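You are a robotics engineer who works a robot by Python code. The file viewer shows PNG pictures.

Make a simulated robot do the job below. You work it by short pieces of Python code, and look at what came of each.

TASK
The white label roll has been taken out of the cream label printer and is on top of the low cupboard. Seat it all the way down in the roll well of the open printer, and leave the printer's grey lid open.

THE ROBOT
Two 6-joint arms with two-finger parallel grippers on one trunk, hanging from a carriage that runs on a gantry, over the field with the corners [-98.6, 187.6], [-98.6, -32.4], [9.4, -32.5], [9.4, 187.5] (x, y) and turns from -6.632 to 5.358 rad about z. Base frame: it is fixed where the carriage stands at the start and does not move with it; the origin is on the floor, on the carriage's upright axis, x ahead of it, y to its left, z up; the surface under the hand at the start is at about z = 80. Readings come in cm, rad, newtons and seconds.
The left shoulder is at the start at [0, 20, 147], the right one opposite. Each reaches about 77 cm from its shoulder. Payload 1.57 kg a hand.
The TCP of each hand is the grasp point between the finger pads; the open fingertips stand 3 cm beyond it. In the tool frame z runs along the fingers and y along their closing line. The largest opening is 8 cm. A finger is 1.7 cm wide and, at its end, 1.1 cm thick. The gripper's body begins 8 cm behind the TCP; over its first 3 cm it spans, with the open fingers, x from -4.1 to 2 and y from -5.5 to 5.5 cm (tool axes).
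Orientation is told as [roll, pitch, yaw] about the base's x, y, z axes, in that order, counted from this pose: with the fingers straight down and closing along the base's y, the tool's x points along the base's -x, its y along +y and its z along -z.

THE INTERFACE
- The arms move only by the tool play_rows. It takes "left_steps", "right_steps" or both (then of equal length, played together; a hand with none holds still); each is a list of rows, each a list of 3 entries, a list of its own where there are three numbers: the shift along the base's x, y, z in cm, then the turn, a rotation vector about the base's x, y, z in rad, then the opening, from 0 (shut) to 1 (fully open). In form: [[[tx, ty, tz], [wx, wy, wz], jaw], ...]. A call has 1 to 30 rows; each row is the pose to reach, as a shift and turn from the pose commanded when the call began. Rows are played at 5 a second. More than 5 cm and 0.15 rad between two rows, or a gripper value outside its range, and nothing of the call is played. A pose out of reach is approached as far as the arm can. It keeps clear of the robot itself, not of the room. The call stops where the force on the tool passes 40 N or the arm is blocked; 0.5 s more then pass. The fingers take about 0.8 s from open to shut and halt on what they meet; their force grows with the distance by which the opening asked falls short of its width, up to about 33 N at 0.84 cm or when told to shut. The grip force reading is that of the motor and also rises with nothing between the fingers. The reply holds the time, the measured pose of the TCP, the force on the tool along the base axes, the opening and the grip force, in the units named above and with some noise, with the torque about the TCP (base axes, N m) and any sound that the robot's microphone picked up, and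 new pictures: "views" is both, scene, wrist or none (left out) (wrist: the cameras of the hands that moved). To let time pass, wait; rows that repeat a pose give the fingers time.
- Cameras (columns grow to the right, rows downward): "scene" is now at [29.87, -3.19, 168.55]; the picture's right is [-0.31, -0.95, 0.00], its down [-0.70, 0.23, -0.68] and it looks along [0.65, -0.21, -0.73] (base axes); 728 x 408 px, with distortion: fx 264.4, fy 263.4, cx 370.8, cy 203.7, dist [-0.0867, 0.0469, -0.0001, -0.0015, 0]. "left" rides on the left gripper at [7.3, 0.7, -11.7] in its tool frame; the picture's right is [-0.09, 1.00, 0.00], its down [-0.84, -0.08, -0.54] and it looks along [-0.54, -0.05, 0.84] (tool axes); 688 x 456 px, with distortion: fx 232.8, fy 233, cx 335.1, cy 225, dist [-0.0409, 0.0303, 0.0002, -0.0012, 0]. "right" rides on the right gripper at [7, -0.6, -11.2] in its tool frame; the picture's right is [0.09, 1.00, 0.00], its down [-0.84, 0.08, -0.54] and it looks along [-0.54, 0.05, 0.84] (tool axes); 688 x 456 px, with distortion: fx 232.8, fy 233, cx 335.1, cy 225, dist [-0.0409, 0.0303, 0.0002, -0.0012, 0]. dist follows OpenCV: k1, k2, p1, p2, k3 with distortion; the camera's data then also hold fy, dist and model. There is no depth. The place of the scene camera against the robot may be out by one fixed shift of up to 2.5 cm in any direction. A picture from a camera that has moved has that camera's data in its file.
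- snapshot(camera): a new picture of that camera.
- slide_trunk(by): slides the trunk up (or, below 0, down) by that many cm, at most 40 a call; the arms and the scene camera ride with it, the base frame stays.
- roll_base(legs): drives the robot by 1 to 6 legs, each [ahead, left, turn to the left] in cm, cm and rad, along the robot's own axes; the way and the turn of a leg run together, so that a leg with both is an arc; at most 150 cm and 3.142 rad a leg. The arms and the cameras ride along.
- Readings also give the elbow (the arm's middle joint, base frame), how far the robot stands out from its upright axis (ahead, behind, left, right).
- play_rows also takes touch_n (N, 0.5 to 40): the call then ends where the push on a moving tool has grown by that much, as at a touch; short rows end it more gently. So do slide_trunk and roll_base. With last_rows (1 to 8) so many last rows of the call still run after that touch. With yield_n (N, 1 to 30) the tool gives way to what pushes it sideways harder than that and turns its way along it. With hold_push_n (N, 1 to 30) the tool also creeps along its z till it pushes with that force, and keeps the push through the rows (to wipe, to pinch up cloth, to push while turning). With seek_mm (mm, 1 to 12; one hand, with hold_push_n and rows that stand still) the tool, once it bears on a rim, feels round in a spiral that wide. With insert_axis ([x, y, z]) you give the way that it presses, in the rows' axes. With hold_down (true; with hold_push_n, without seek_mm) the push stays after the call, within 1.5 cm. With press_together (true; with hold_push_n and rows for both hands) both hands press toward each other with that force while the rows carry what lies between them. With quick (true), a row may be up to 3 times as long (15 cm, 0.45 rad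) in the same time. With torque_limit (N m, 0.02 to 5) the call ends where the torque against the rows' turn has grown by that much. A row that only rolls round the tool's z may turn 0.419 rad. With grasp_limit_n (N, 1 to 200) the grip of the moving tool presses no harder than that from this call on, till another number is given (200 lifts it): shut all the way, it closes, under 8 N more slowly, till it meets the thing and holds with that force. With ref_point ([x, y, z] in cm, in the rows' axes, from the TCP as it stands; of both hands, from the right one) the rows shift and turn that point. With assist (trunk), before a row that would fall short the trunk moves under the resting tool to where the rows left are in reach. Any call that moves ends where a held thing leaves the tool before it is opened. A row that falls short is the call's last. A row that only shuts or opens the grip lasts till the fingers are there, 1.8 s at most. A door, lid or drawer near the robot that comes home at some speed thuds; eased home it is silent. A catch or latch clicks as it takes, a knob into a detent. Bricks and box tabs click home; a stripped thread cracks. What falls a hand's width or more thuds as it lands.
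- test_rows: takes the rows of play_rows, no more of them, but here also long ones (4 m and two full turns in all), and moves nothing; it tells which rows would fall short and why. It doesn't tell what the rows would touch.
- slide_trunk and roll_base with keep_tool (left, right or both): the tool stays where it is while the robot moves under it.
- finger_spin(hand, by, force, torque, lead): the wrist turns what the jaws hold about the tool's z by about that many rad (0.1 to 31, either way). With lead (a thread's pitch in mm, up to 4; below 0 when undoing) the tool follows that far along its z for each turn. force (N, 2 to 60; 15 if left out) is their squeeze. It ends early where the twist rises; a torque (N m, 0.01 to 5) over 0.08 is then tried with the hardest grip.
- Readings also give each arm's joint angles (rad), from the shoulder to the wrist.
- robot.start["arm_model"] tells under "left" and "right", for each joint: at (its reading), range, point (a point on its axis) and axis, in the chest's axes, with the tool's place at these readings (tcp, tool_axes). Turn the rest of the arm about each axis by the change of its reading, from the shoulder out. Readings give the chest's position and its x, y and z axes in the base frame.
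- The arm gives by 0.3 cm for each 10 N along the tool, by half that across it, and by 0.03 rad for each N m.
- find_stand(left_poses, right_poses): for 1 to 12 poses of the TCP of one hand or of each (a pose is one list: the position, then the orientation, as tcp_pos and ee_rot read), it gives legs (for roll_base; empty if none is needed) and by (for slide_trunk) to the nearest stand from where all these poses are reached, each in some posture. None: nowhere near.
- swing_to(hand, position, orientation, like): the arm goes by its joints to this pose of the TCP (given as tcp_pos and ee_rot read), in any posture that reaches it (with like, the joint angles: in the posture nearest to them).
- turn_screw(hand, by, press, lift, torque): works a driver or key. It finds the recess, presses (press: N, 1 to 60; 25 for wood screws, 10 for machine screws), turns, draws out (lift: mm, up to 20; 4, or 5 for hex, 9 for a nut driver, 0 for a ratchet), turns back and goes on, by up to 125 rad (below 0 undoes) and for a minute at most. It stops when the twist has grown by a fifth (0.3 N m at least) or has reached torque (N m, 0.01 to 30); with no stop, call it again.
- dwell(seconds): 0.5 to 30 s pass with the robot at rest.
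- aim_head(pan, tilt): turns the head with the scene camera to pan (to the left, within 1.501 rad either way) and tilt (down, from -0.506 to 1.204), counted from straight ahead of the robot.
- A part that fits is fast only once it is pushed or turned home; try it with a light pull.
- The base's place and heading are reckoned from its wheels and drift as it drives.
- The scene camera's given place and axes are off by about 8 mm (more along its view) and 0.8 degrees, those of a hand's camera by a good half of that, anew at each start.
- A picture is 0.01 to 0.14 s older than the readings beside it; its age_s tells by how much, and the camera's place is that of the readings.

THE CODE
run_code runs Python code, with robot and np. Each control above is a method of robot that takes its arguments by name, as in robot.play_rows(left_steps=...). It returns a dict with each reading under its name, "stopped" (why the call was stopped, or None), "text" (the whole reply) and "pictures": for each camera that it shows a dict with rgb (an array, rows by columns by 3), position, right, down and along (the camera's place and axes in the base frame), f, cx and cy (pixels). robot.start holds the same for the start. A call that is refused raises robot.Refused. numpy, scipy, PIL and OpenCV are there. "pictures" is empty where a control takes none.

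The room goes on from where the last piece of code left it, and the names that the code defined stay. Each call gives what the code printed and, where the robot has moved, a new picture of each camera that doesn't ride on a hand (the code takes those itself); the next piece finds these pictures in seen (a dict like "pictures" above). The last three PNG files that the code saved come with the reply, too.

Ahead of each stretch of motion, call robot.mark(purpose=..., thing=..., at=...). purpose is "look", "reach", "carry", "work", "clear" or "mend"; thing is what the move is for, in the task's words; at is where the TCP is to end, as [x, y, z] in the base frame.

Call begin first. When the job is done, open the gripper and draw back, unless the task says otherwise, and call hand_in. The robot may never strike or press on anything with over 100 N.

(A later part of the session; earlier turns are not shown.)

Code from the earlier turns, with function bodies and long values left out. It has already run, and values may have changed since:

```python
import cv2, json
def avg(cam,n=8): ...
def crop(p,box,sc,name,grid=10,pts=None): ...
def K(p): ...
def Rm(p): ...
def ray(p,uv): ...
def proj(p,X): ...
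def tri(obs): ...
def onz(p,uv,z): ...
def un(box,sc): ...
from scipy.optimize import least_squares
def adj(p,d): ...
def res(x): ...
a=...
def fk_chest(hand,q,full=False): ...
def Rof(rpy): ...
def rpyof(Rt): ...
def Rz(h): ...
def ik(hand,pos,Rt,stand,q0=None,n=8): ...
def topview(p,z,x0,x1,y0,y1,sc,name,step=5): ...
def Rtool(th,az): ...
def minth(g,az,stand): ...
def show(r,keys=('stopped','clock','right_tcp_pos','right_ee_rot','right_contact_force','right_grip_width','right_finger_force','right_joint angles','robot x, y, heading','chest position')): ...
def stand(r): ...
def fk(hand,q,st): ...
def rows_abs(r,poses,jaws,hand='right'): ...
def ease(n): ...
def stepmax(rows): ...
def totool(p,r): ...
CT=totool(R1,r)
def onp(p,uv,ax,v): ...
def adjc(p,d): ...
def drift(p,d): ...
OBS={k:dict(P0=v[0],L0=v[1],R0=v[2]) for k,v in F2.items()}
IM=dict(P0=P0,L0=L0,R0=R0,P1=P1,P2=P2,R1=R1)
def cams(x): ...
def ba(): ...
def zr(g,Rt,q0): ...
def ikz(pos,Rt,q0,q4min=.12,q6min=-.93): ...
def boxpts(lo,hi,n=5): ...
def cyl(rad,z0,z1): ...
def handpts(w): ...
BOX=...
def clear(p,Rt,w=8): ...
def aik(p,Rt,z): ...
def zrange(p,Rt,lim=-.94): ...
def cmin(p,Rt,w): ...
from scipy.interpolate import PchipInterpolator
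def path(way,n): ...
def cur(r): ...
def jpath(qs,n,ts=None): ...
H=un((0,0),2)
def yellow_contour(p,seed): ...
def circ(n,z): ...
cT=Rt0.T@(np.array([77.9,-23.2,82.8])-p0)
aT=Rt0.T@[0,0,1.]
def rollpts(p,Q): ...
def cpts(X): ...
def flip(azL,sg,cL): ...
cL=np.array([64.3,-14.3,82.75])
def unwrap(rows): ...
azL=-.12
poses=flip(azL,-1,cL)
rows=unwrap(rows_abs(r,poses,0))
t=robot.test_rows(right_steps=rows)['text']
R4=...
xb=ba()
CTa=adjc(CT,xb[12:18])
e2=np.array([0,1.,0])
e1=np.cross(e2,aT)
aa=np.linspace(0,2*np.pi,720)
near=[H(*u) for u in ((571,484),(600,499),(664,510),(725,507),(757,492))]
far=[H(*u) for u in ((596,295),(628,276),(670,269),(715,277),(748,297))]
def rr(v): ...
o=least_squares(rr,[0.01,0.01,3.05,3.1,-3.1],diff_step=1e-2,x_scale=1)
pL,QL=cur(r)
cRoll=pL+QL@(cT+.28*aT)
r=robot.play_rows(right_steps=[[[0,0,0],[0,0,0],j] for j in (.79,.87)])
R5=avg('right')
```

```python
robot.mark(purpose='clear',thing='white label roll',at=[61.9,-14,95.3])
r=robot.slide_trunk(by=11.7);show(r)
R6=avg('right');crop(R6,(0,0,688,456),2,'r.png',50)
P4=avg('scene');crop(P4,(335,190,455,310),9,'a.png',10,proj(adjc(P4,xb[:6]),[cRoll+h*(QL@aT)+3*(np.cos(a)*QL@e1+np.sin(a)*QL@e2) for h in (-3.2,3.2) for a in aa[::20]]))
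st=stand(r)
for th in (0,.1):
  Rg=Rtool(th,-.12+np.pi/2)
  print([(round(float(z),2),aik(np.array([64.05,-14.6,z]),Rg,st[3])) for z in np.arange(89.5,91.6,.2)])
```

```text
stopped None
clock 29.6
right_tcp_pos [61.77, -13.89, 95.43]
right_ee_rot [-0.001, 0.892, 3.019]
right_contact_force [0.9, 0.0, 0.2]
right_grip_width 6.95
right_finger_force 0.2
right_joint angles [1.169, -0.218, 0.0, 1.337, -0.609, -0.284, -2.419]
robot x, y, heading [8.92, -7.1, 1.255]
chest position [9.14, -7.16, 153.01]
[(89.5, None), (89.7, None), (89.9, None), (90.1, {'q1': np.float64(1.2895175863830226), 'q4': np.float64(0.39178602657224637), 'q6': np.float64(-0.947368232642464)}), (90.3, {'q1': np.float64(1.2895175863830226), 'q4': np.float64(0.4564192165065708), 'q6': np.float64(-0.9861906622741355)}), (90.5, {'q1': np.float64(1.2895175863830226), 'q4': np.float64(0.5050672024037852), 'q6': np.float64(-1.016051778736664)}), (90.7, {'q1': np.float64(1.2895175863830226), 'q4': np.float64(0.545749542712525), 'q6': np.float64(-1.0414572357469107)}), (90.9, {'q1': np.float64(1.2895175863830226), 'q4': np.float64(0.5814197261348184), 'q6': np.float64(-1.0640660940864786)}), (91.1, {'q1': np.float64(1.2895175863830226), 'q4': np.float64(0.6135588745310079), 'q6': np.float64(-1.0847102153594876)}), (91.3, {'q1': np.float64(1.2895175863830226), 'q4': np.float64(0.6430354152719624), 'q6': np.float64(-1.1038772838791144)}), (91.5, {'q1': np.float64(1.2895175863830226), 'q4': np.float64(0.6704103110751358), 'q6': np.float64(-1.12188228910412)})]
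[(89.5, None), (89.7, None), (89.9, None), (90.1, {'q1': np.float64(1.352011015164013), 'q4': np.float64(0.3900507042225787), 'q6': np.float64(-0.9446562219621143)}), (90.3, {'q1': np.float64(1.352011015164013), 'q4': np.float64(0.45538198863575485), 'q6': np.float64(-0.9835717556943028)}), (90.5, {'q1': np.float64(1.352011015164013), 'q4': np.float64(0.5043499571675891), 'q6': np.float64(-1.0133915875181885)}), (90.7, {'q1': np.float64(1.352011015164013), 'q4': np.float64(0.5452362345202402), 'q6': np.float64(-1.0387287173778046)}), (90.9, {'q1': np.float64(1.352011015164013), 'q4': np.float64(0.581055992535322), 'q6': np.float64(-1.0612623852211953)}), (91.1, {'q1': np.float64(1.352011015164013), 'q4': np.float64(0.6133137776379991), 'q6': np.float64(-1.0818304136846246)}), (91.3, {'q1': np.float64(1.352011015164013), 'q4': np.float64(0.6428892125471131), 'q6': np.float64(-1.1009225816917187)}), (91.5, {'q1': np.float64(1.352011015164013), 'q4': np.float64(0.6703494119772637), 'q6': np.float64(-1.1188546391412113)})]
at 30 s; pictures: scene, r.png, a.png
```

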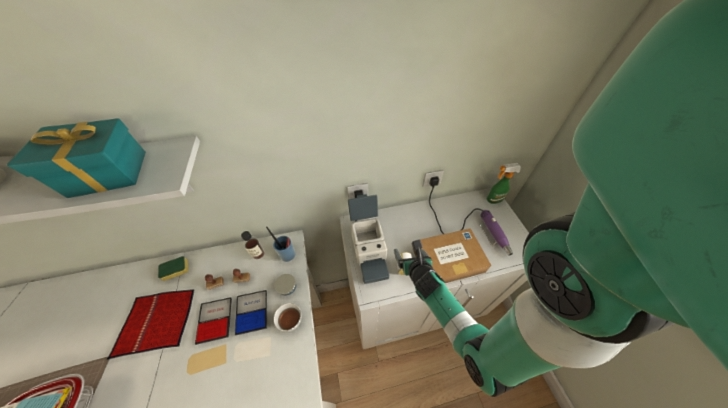

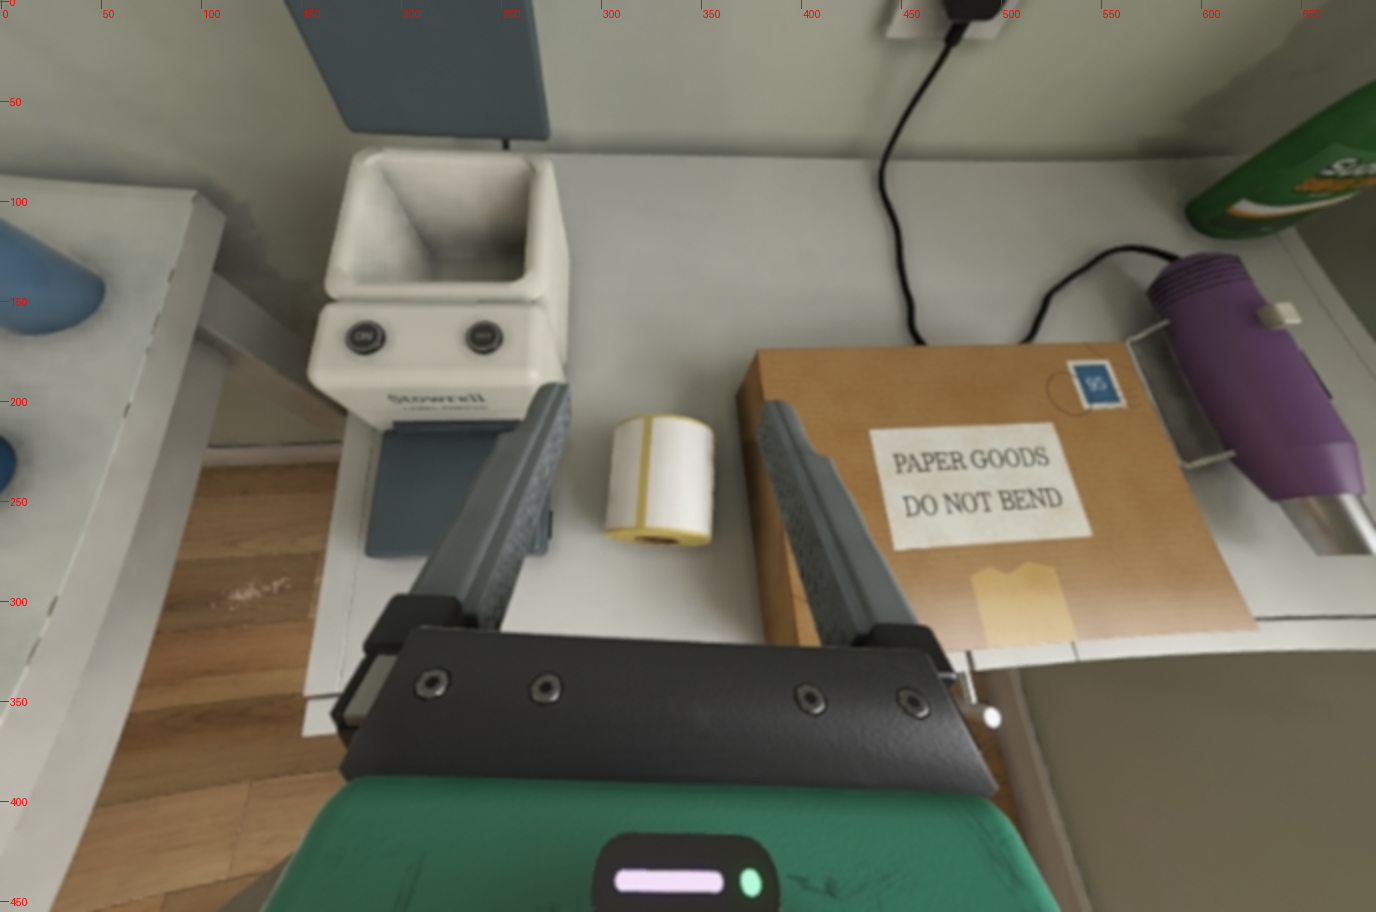

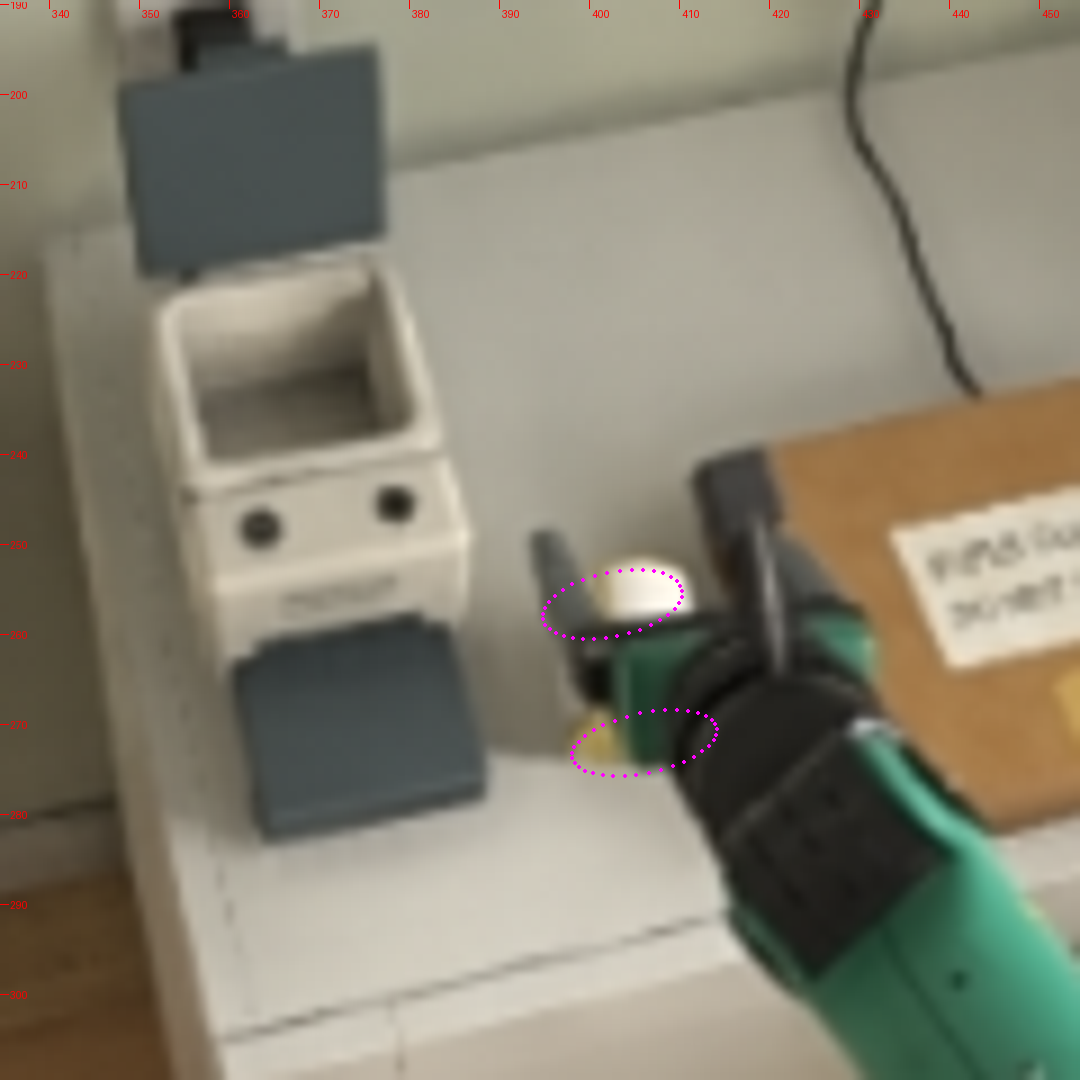

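```python
IM['R6']=R6
for k,v in dict(parcel=H(757,350),btnL=H(362,336),btnR=H(483,336),lidBL=H(348,132),lidBR=H(546,140)).items(): OBS[k]['R6']=v
xb=ba();C=cams(xb);CTa=adjc(CT,xb[12:18])
def rollsil(cam,v,rad=3.0):
    a=np.array([np.cos(v[2]),np.sin(v[2]),0]);b=np.array([-a[1],a[0],0]);c=np.array([v[0],v[1],82.57])
    X=np.concatenate([c+h*a+rad*(np.outer(np.cos(aa),b)+np.outer(np.sin(aa),[0,0,1])) for h in (-v[3]/2,v[3]/2)])
    return cv2.convexHull(proj(cam,X).astype(np.float32))[:,0]
sil=[H(*u) for u in ((615,432),(610,480),(605,530),(625,541),(660,545),(695,547),(712,530),(714,480),(714,440),(695,420),(665,415),(635,419))]
v0=np.array([64.05,-14.6,-.12,6.5])
o=least_squares(lambda d:[cv2.pointPolygonTest(rollsil(C['R6'],v0+d-1),(float(u[0]),float(u[1])),True) for u in sil],np.ones(4),diff_step=1e-2)
vR=v0+o.x-1;print(vR,np.round(o.fun,1))
Rg=Rtool(0,-.12+np.pi/2);q0=np.array(r['right_joint angles'])
qg,e=ik('right',[vR[0],vR[1],90.05],Rg,st,q0=[1.29,.56,0,.38,0,-.94,-1.45],n=1);print(qg,e)
poses=[];q=q0
for s in ease(18):
    pj,_=fk('right',q0+(qg-q0)*s,st)
    Q=Rtool(.892*(1-s),-.12)@Rz(-np.pi+s*np.pi/2)
    p=np.array(r['right_tcp_pos'])*(1-s)+s*fk('right',qg,st)[0]
    while s<1 and (a:=aik(p,Q,st[3])) and a['q6']<-.9 and aik(p-[0,0,.05],Q,st[3]): p[2]-=.05
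    poses.append((p,Q))
rows=rows_abs(r,poses,1);print(stepmax(rows),min(cmin(p,Q,8) for p,Q in poses),np.array([p[2] for p,_ in poses]),np.abs(poses[-1][1]-Rg).max())
t=robot.test_rows(right_steps=rows)['text'];print(t)
if t.startswith('every') and abs(vR[0]-64.05)<.6 and abs(vR[1]+14.6)<.6:
    robot.mark(purpose='reach',thing='white label roll',at=poses[-1][0].tolist())
    r=robot.play_rows(right_steps=rows);show(r)
    R7=avg('right');crop(R7,(200,80,480,300),4,'r.png',50,rollsil(adjc(R7,xb[12:18]),vR)[::6])
```

```text
51.494507927770755 [[ 0.188  2.238  0.321 -0.005 -0.01  -0.003]
 [ 0.174 -0.021  0.671 -0.002  0.005  0.002]
 [-0.105 -0.419 -1.289 -0.003 -0.014 -0.008]
 [-0.14   0.664 -0.011  0.79   2.901  3.971]]
rolltop [ 77.931 -23.233  86.06 ]
btnL [70.665 -0.524 88.923]
btnR [70.579 -6.111 88.921]
lidTL [86.497  1.882 98.953]
lidTR [86.378 -9.059 98.934]
lidBL [83.785  1.938 89.133]
lidBR [83.707 -8.983 88.999]
parcel [ 71.289 -20.61   85.892]
[ 64.269 -14.701  -0.133   6.341] [-0.4 -0.5 -0.4  0.4  0.3 -0.7 -0.3 -0.6  0.1 -0.4 -0.3  0.7]
[ 1.292  0.619  0.     0.251  0.    -0.869 -1.488] 0.04420203776180105
(np.float64(1.3768795548268573), np.float64(0.12511934266087646)) (2.2, 'printer', 'fing') [95.257 95.041 94.786 94.497 94.182 93.844 93.489 93.124 92.753 92.182
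 90.817 89.863 89.225 88.909 88.921 89.166 89.599 90.076] 1.1102230246251565e-16
every row is in reach
stopped None
clock 33.9
right_tcp_pos [64.11, -14.87, 90.22]
right_ee_rot [-0.003, -0.004, 1.458]
right_contact_force [-0.5, 0.2, -0.1]
right_grip_width 7.98
right_finger_force 0.0
right_joint angles [1.304, 0.646, 0.0, 0.188, 0.005, -0.833, -1.51]
robot x, y, heading [8.92, -7.1, 1.255]
chest position [8.97, -7.03, 153.25]
at 34 s; pictures: scene, r.png
```

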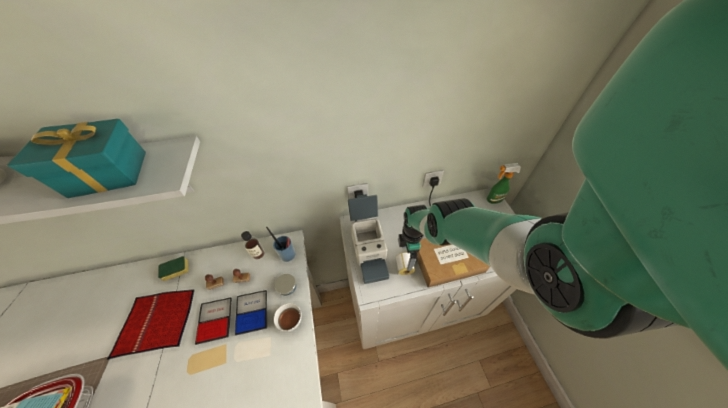

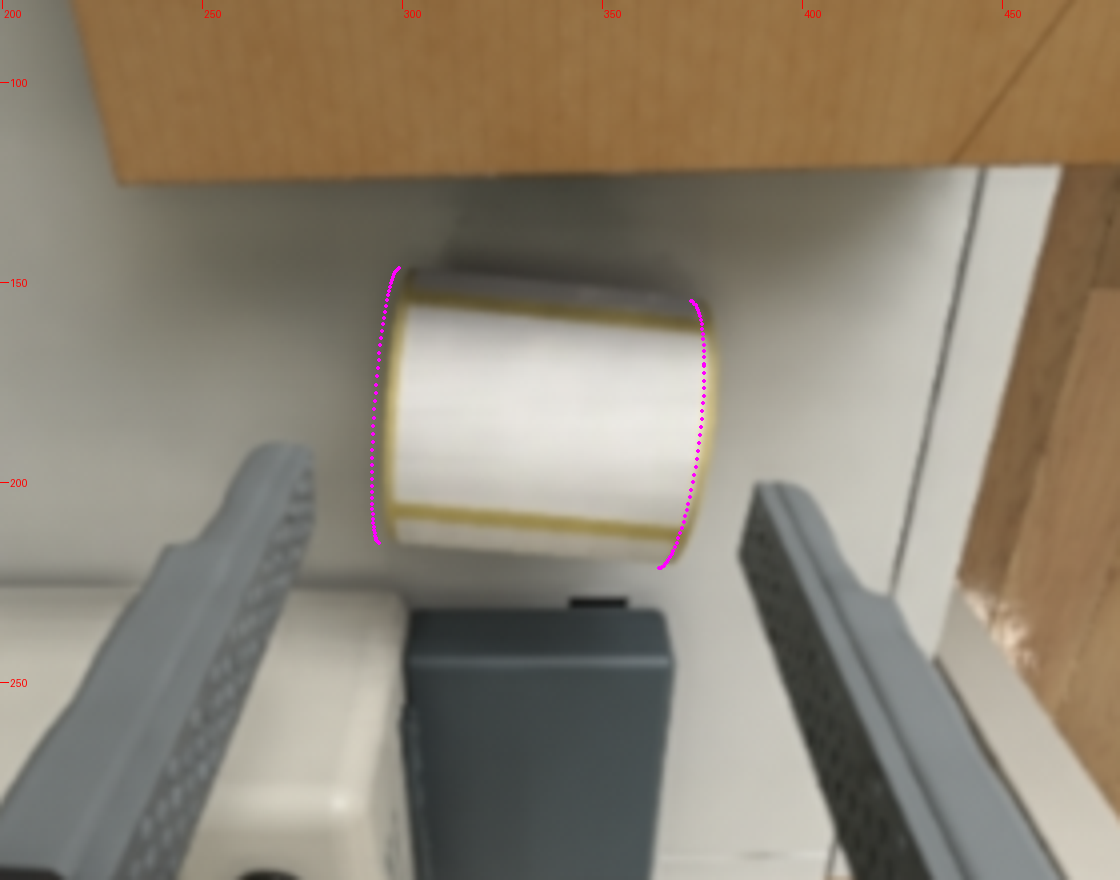

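```python
robot.mark(purpose='reach',thing='white label roll',at=[64.1,-14.85,86.8])
r=robot.slide_trunk(by=-3.4,touch_n=6);show(r)
if not r['stopped']:
    r=robot.play_rows(right_steps=[[[0,0,0],[0,0,0],0]],grasp_limit_n=22);show(r)
R8=avg('right');crop(R8,(200,80,480,300),4,'r.png',50,rollsil(adjc(R8,xb[12:18]),[64.05,-14.67,-.115,6.4])[::6])
```

```text
stopped None
clock 36.5
right_tcp_pos [64.23, -14.93, 86.83]
right_ee_rot [-0.003, -0.002, 1.46]
right_contact_force [-0.1, -0.6, 0.7]
right_grip_width 7.98
right_finger_force 0.1
right_joint angles [1.302, 0.648, 0.0, 0.192, 0.005, -0.836, -1.51]
robot x, y, heading [8.92, -7.1, 1.255]
chest position [9.06, -7.13, 149.67]
stopped None
clock 37.6
right_tcp_pos [64.18, -14.91, 86.84]
right_ee_rot [-0.001, -0.002, 1.46]
right_contact_force [0.7, 0.1, 0.0]
right_grip_width 6.4
right_finger_force 20.0
right_joint angles [1.302, 0.656, 0.0, 0.169, 0.005, -0.826, -1.51]
robot x, y, heading [8.92, -7.1, 1.255]
chest position [9.06, -7.13, 149.67]
at 38 s; pictures: scene, r.png
```

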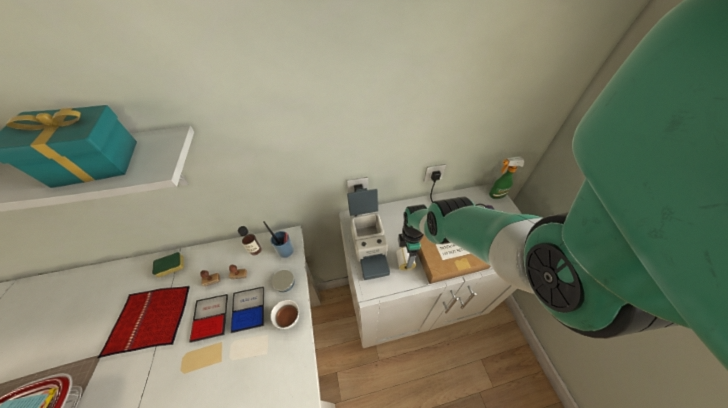

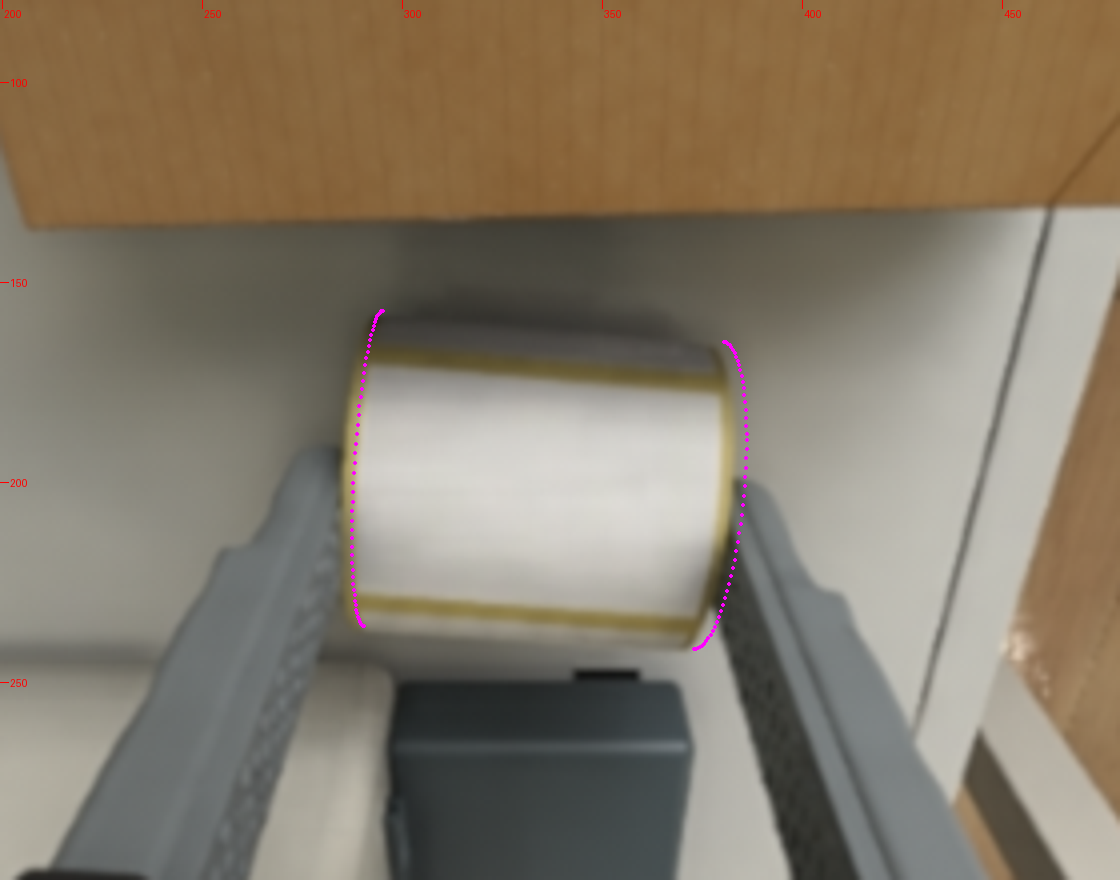

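```python
topview(C['R1'],88.0,70,88,-13,6,50,'a.png',1)
topview(C['R6'],88.0,70,88,-13,6,50,'b.png',1)
st=stand(r);p0,Q0=cur(r);q0=np.array(r['right_joint angles'])
cT2=np.array([-.27,0,4.27])
def rollpts2(p,Q): return np.array([p+Q@(cT2+[3*np.cos(a),h,3*np.sin(a)]) for a in np.arange(0,6.28,.2) for h in (-3.2,-1.6,0,1.6,3.2)])
BOX['top']=([50,-75,0],[96,6,79.55]);BOX['printer']=([67.2,-9.1,79.5],[83.5,2.3,88.95]);BOX['parcel']=([52,-46,79.5],[71.4,-20.5,85.95])
Qw=Rtool(.23,-.014);pw=np.array([78.25,-3.44,0])-Qw@cT2
zs=[z for z in np.arange(94,102,.05) if (a:=aik(np.r_[pw[:2],z],Qw,st[3])) and a['q6']>-.955];print(zs)
pw[2]=zs[0]
qw,e=ik('right',pw,Qw,st,q0=[1.05,.8,0,.33,-.05,-.92,.25],n=1);print(qw,e)
n=20;poses=[]
for s in ease(n):
    f=lambda pts: float(PchipInterpolator(*zip(*pts))(min(s,1)))
    q=q0+(qw-q0)*f([(0,0),(.3,.62),(.6,1.02),(.8,1.03),(1,1)])
    q[0]=f([(0,q0[0]),(.42,1.29),(.58,1.255),(1,qw[0])]);q[4]=q0[4]+(qw[4]-q0[4])*s;q[6]=q0[6]+(qw[6]-q0[6])*s
    poses.append(fk('right',q,st))
rows=rows_abs(r,poses,0);print(stepmax(rows))
for p,Q in poses: print(p,cmin(p,Q,6.4),cpts(rollpts2(p,Q)))
print(robot.test_rows(right_steps=rows)['text'])
```

```text
[np.float64(97.5499999999998)]
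[ 1.031  0.835  0.     0.33  -0.066 -0.942  0.271] 3.14514879338509e-14
(np.float64(1.863536685393333), np.float64(0.1067032533891105))
[ 65.15  -15.031  87.423] (3.8, 'parcel', 'fing') (0.6, 'top')
[ 66.382 -15.122  88.192] (3.4, 'parcel', 'fing') (1.3, 'top')
[ 67.749 -15.217  89.09 ] (3.1, 'parcel', 'fing') (1.7, 'parcel')
[ 69.19  -15.307  90.089] (3.4, 'parcel', 'fing') (1.5, 'parcel')
[ 70.643 -15.384  91.155] (3.4, 'printer', 'fing') (2.0, 'parcel')
[ 72.051 -15.44   92.246] (3.1, 'printer', 'fing') (1.9, 'printer')
[ 73.374 -15.467  93.326] (3.0, 'printer', 'fing') (1.9, 'printer')
[ 74.771 -15.47   94.53 ] (3.3, 'printer', 'fing') (2.1, 'printer')
[ 76.149 -15.417  95.783] (4.1, 'printer', 'fing') (2.4, 'printer')
[ 77.313 -14.981  96.883] (4.8, 'printer', 'fing') (2.6, 'printer')
[ 78.058 -14.228  97.608] (5.2, 'printer', 'fing') (2.5, 'printer')
[ 78.255 -13.346  97.801] (5.2, 'printer', 'fing') (2.0, 'printer')
[ 78.299 -12.274  97.858] (5.3, 'lid1', 'fing') (1.6, 'printer')
[ 78.293 -11.042  97.894] (5.1, 'lid1', 'fing') (1.6, 'printer')
[78.228 -9.698 97.909] (5.0, 'lid1', 'fing') (1.5, 'lid1')
[78.084 -8.301 97.886] (4.7, 'lid2', 'fing') (1.4, 'lid1')
[77.858 -6.914 97.817] (4.6, 'lid1', 'fing') (1.6, 'lid1')
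[77.581 -5.6   97.727] (4.8, 'lid1', 'fing') (1.6, 'printer')
[77.289 -4.417 97.634] (5.2, 'lid1', 'fing') (1.6, 'printer')
[77.014 -3.423 97.55 ] (5.4, 'lid1', 'fing') (1.5, 'printer')
every row is in reach
at 38 s; pictures: scene, a.png, b.png
```

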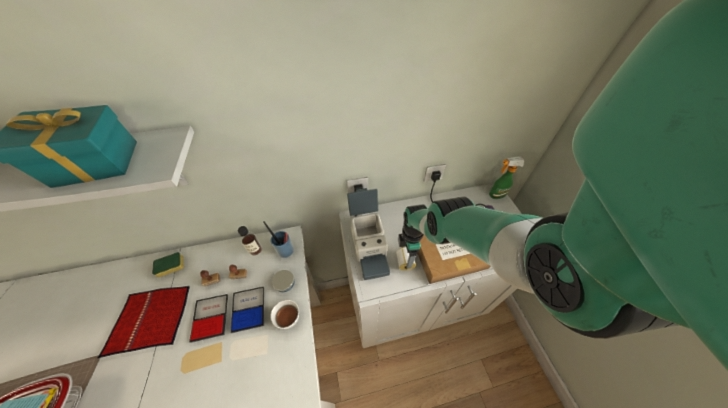

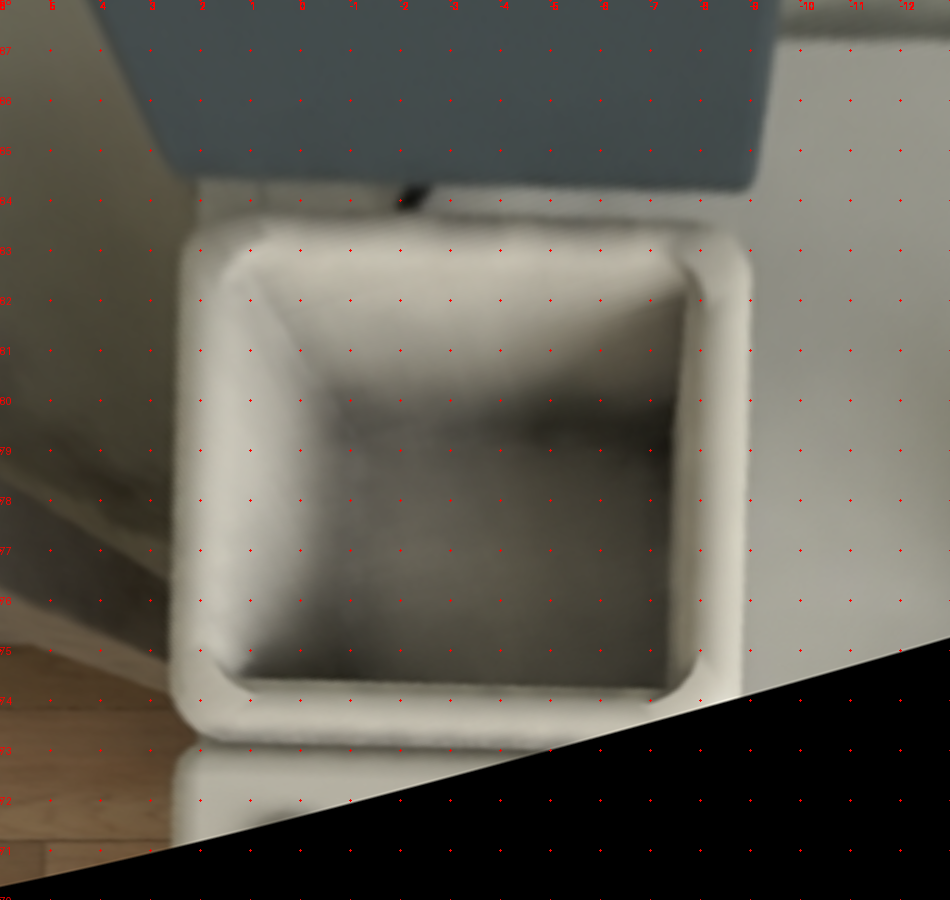

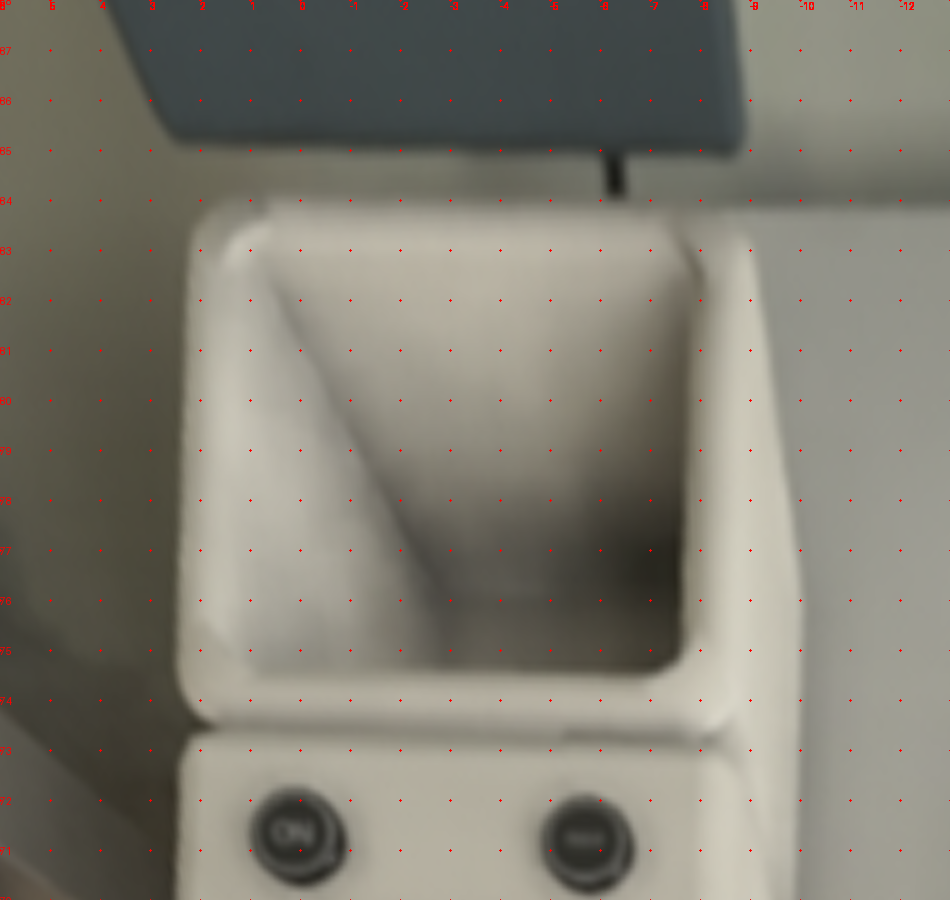

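```python
Qw=Rtool(.24,-.018);pw=np.array([78.4,-3.28,0])-Qw@cT2
pw[2]=[z for z in np.arange(94,102,.02) if (a:=aik(np.r_[pw[:2],z],Qw,st[3])) and a['q6']>-.955][0]
qw,e=ik('right',pw,Qw,st,q0=[1.05,.8,0,.33,-.05,-.92,.25],n=1);print(pw,qw,e)
n=20;poses=[]
for s in ease(n):
    f=lambda pts: float(PchipInterpolator(*zip(*pts))(min(s,1)))
    q=q0+(qw-q0)*f([(0,0),(.3,.62),(.6,1.01),(.8,1.015),(1,1)])
    q[0]=f([(0,q0[0]),(.42,1.285),(.58,1.255),(1,qw[0])]);q[4]=q0[4]+(qw[4]-q0[4])*s;q[6]=q0[6]+(qw[6]-q0[6])*s
    poses.append(fk('right',q,st))
rows=rows_abs(r,poses,0);t=robot.test_rows(right_steps=rows)['text'];print(t)
if t.startswith('every') and e<.1:
    robot.mark(purpose='carry',thing='white label roll',at=pw.tolist())
    r=robot.play_rows(right_steps=rows);show(r)
    R9=avg('right');crop(R9,(0,0,688,456),2,'r.png',50)
    topview(adjc(R9,xb[12:18]),88.1,68,88,-13,6,50,'a.png',1)
```

```text
[77.123 -3.257 97.48 ] [ 1.027  0.839  0.     0.314 -0.073 -0.921  0.284] 8.225524443042174e-12
every row is in reach
stopped None
clock 42.2
right_tcp_pos [77.21, -3.15, 97.63]
right_ee_rot [0.004, -0.238, -0.023]
right_contact_force [0.7, 0.7, -1.3]
right_grip_width 6.4
right_finger_force 19.5
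right_joint angles [1.031, 0.915, 0.0, 0.147, -0.073, -0.829, 0.288]
robot x, y, heading [8.92, -7.1, 1.255]
chest position [9.06, -7.13, 149.63]
at 42 s; pictures: scene, r.png, a.png
```

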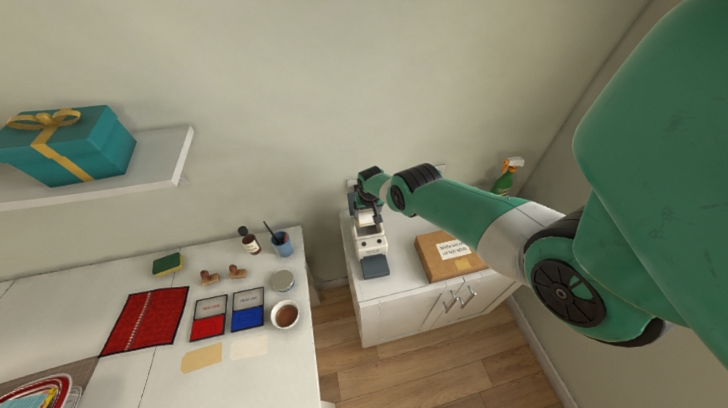

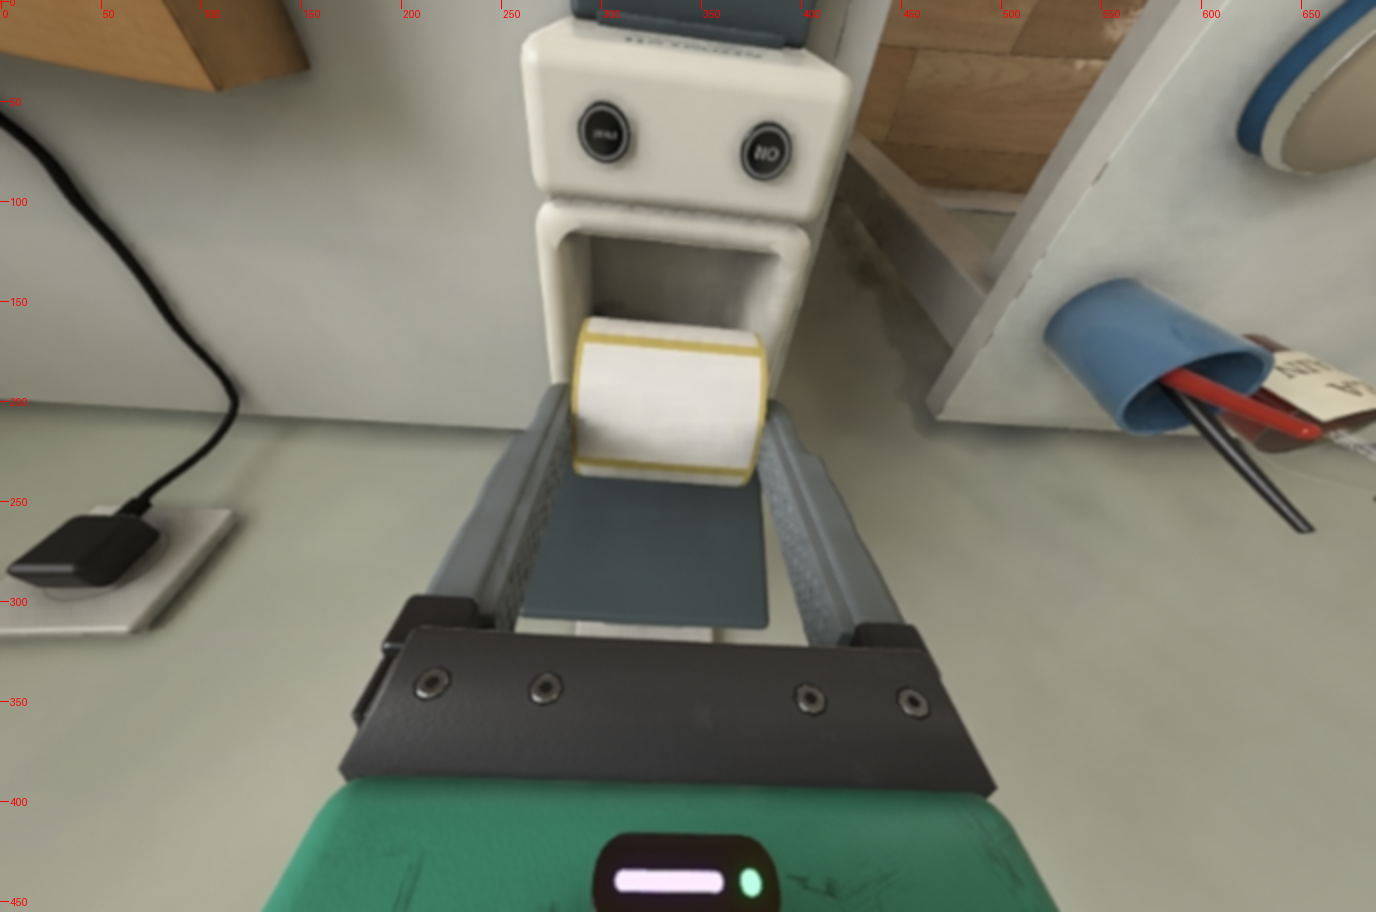

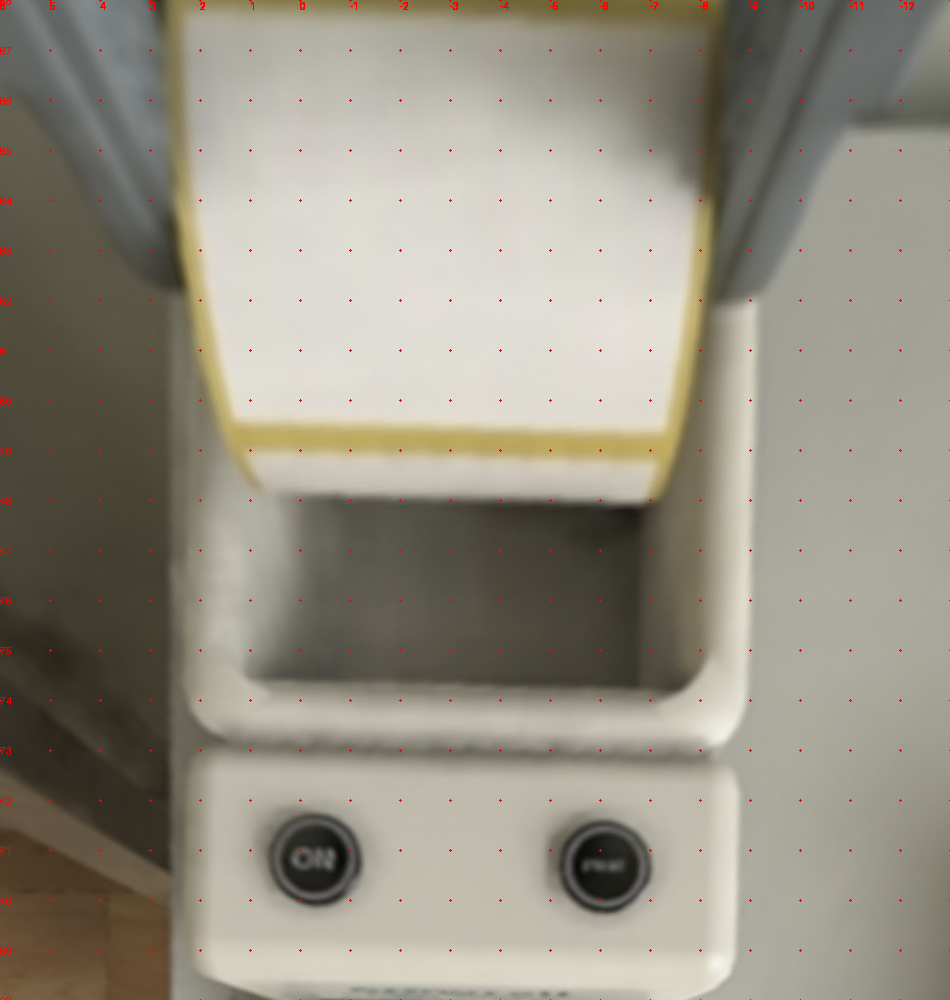

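```python
robot.mark(purpose='carry',thing='white label roll',at=[77.2,-3.2,92.4])
r=robot.slide_trunk(by=-5.2,touch_n=4);show(r)
R10=avg('right');c10=adjc(R10,xb[12:18]);crop(R10,(200,40,480,330),3.5,'r.png',50)
topview(c10,88.1,68,84,-13,6,50,'a.png',1)
p,Q=cur(r);print('tip',p+3*Q[:,2],'roll',p+Q@cT2,'cam',c10['position'],p+Q@CTa['position'])
```

```text
stopped None
clock 46.0
right_tcp_pos [77.05, -3.44, 92.35]
right_ee_rot [0.004, -0.238, -0.023]
right_contact_force [-0.3, 0.1, -1.7]
right_grip_width 6.4
right_finger_force 19.5
right_joint angles [1.031, 0.908, 0.0, 0.157, -0.073, -0.836, 0.286]
robot x, y, heading [8.92, -7.1, 1.255]
chest position [8.99, -7.01, 144.44]
tip [77.757 -3.444 89.435] roll [78.319 -3.452 88.264] cam [ 66.357  -3.92  102.038] [ 66.52   -4.044 102.319]
at 46 s; pictures: scene, r.png, a.png
```

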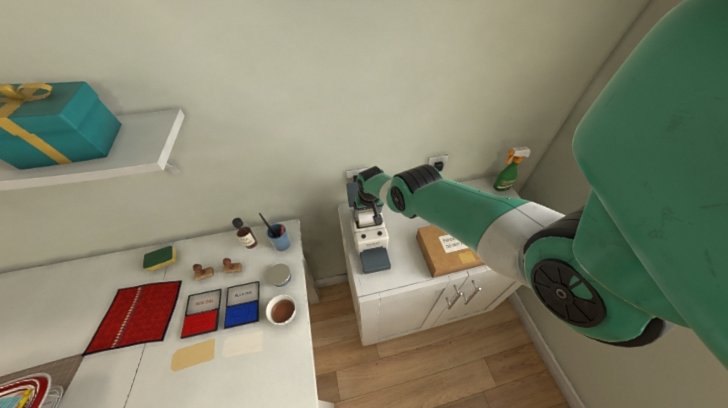

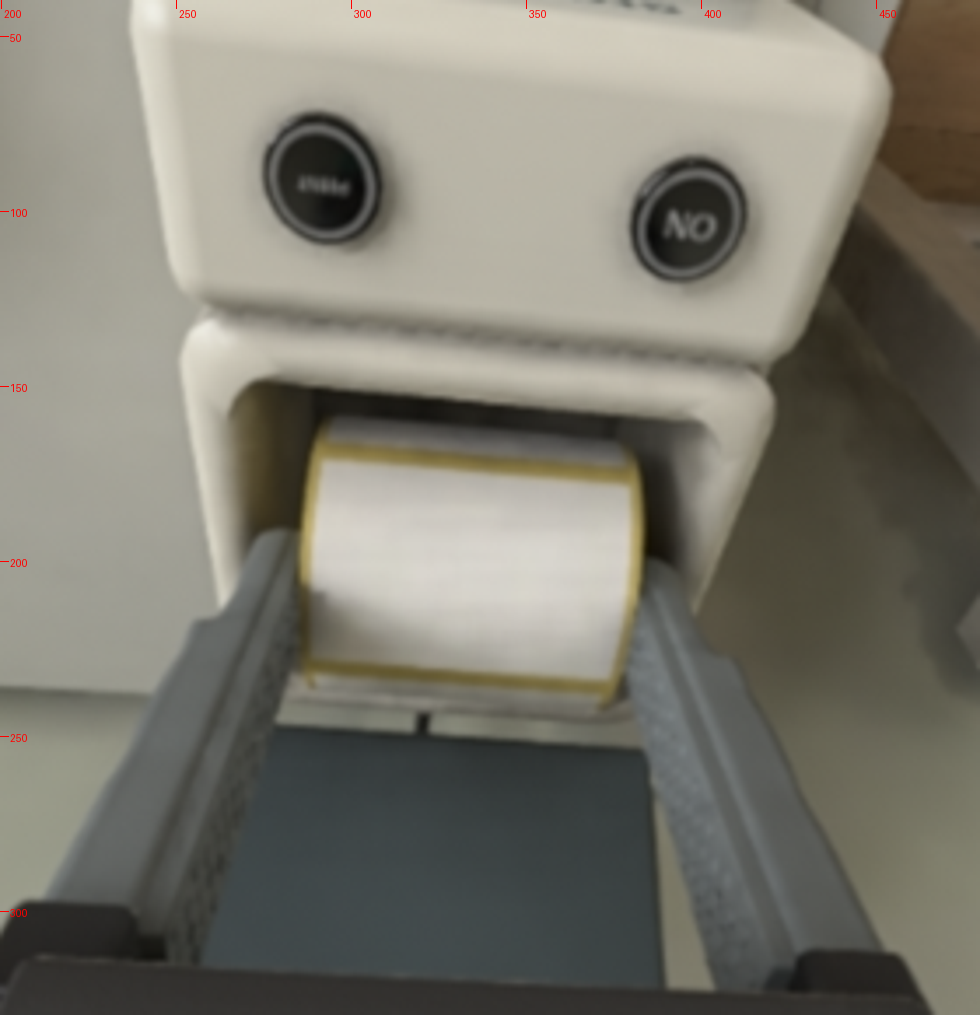

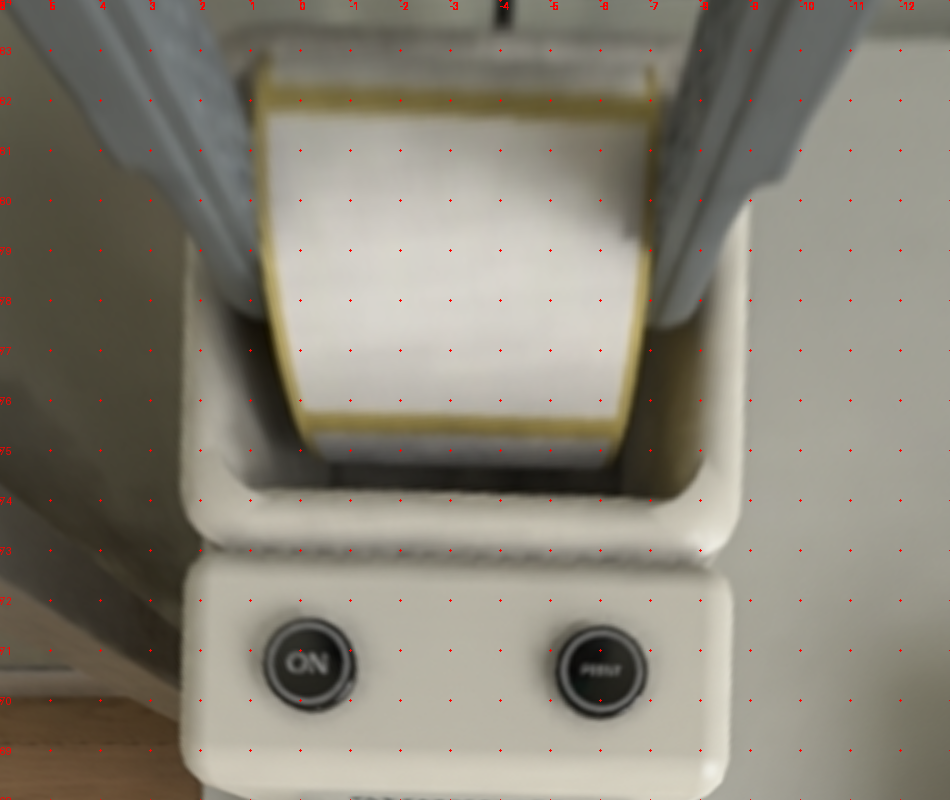

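```python
robot.mark(purpose='carry',thing='white label roll',at=[77.1,-3.35,88.3])
r=robot.slide_trunk(by=-4.1,touch_n=3.5);show(r);print(r['right_wrist_torque'])
R11=avg('right');c11=adjc(R11,xb[12:18]);crop(R11,(200,40,480,330),3.5,'r.png',50)
topview(c11,88.1,68,84,-13,6,50,'a.png',1)
p,Q=cur(r);print('tip',p+3*Q[:,2],'roll',p+Q@cT2)
```

```text
stopped the force on the tool changed by as much as was asked; the commanded pose is now the measured one
clock 49.1
right_tcp_pos [76.97, -3.31, 88.58]
right_ee_rot [0.004, -0.236, -0.023]
right_contact_force [0.2, 0.7, -0.9]
right_grip_width 6.4
right_finger_force 19.9
right_joint angles [1.031, 0.906, 0.0, 0.161, -0.072, -0.838, 0.284]
robot x, y, heading [8.93, -7.09, 1.255]
chest position [9.15, -7.01, 140.75]
[0.01, 0.03, -0.02]
tip [77.672 -3.314 85.663] roll [78.231 -3.322 84.492]
at 49 s; pictures: scene, r.png, a.png
```

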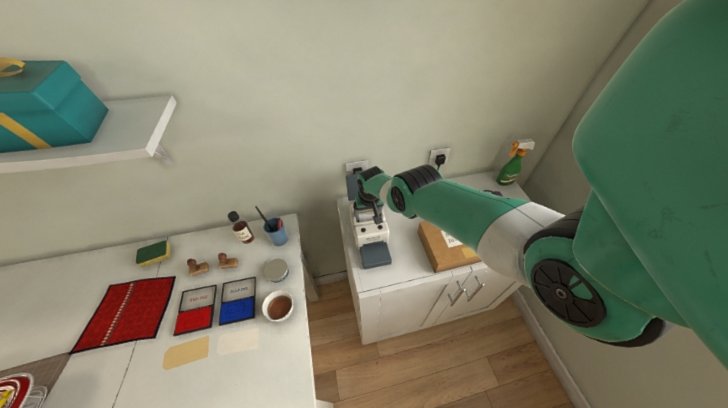

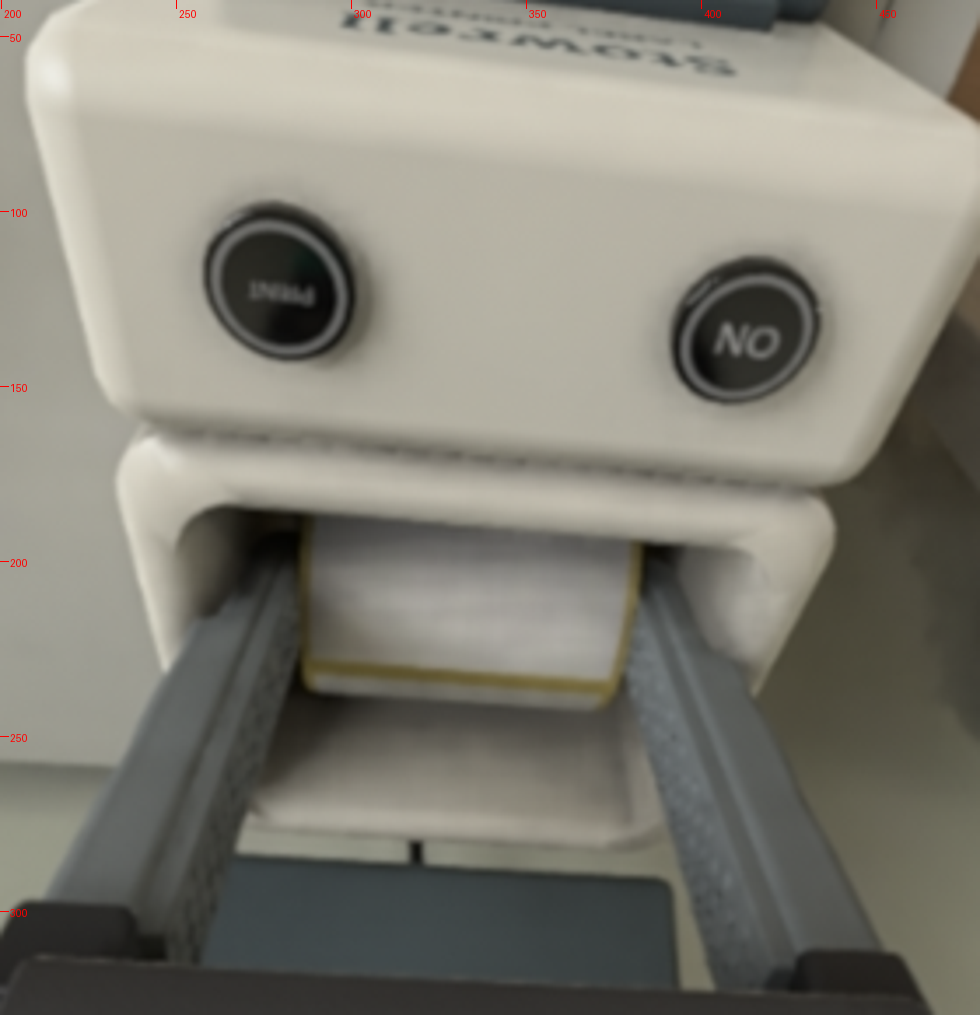

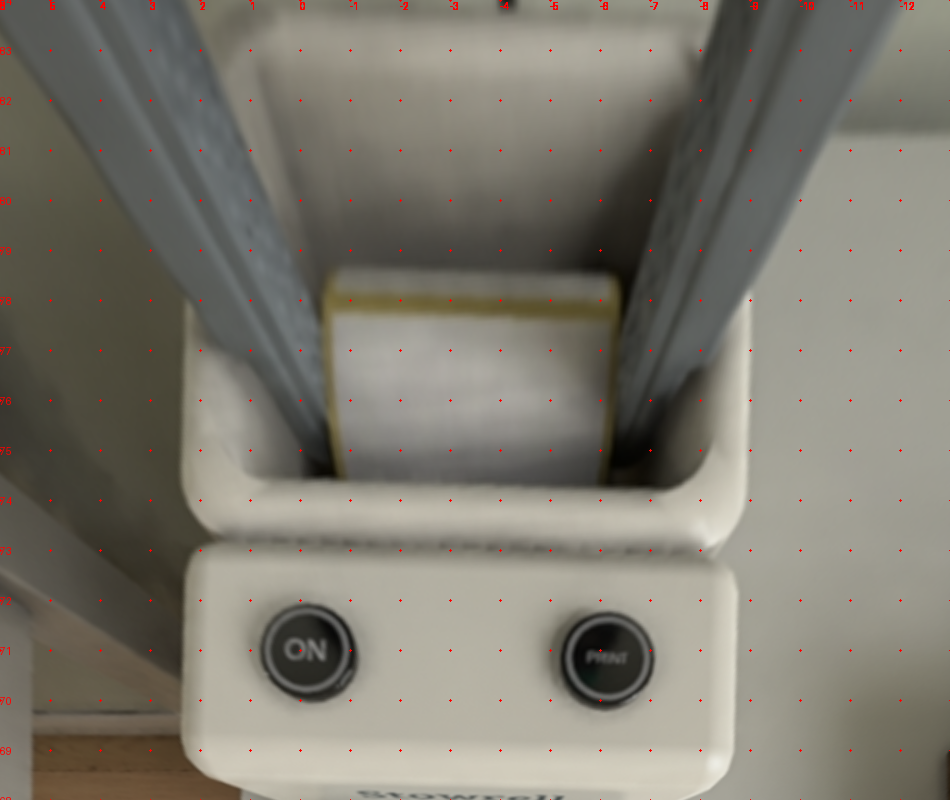

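```python
robot.mark(purpose='clear',thing='white label roll',at=r['right_tcp_pos'])
r=robot.play_rows(right_steps=[[[0,0,0],[0,0,0],.845]]);show(r)
R12=avg('right');crop(R12,(200,40,480,330),3.5,'r.png',50)
```

```text
stopped None
clock 49.7
right_tcp_pos [76.96, -3.31, 88.56]
right_ee_rot [0.004, -0.238, -0.023]
right_contact_force [0.1, -0.3, 0.6]
right_grip_width 6.61
right_finger_force 0.1
right_joint angles [1.031, 0.904, 0.0, 0.161, -0.072, -0.836, 0.286]
robot x, y, heading [8.92, -7.1, 1.255]
chest position [9.15, -7.02, 140.75]
at 50 s; pictures: scene, r.png
```

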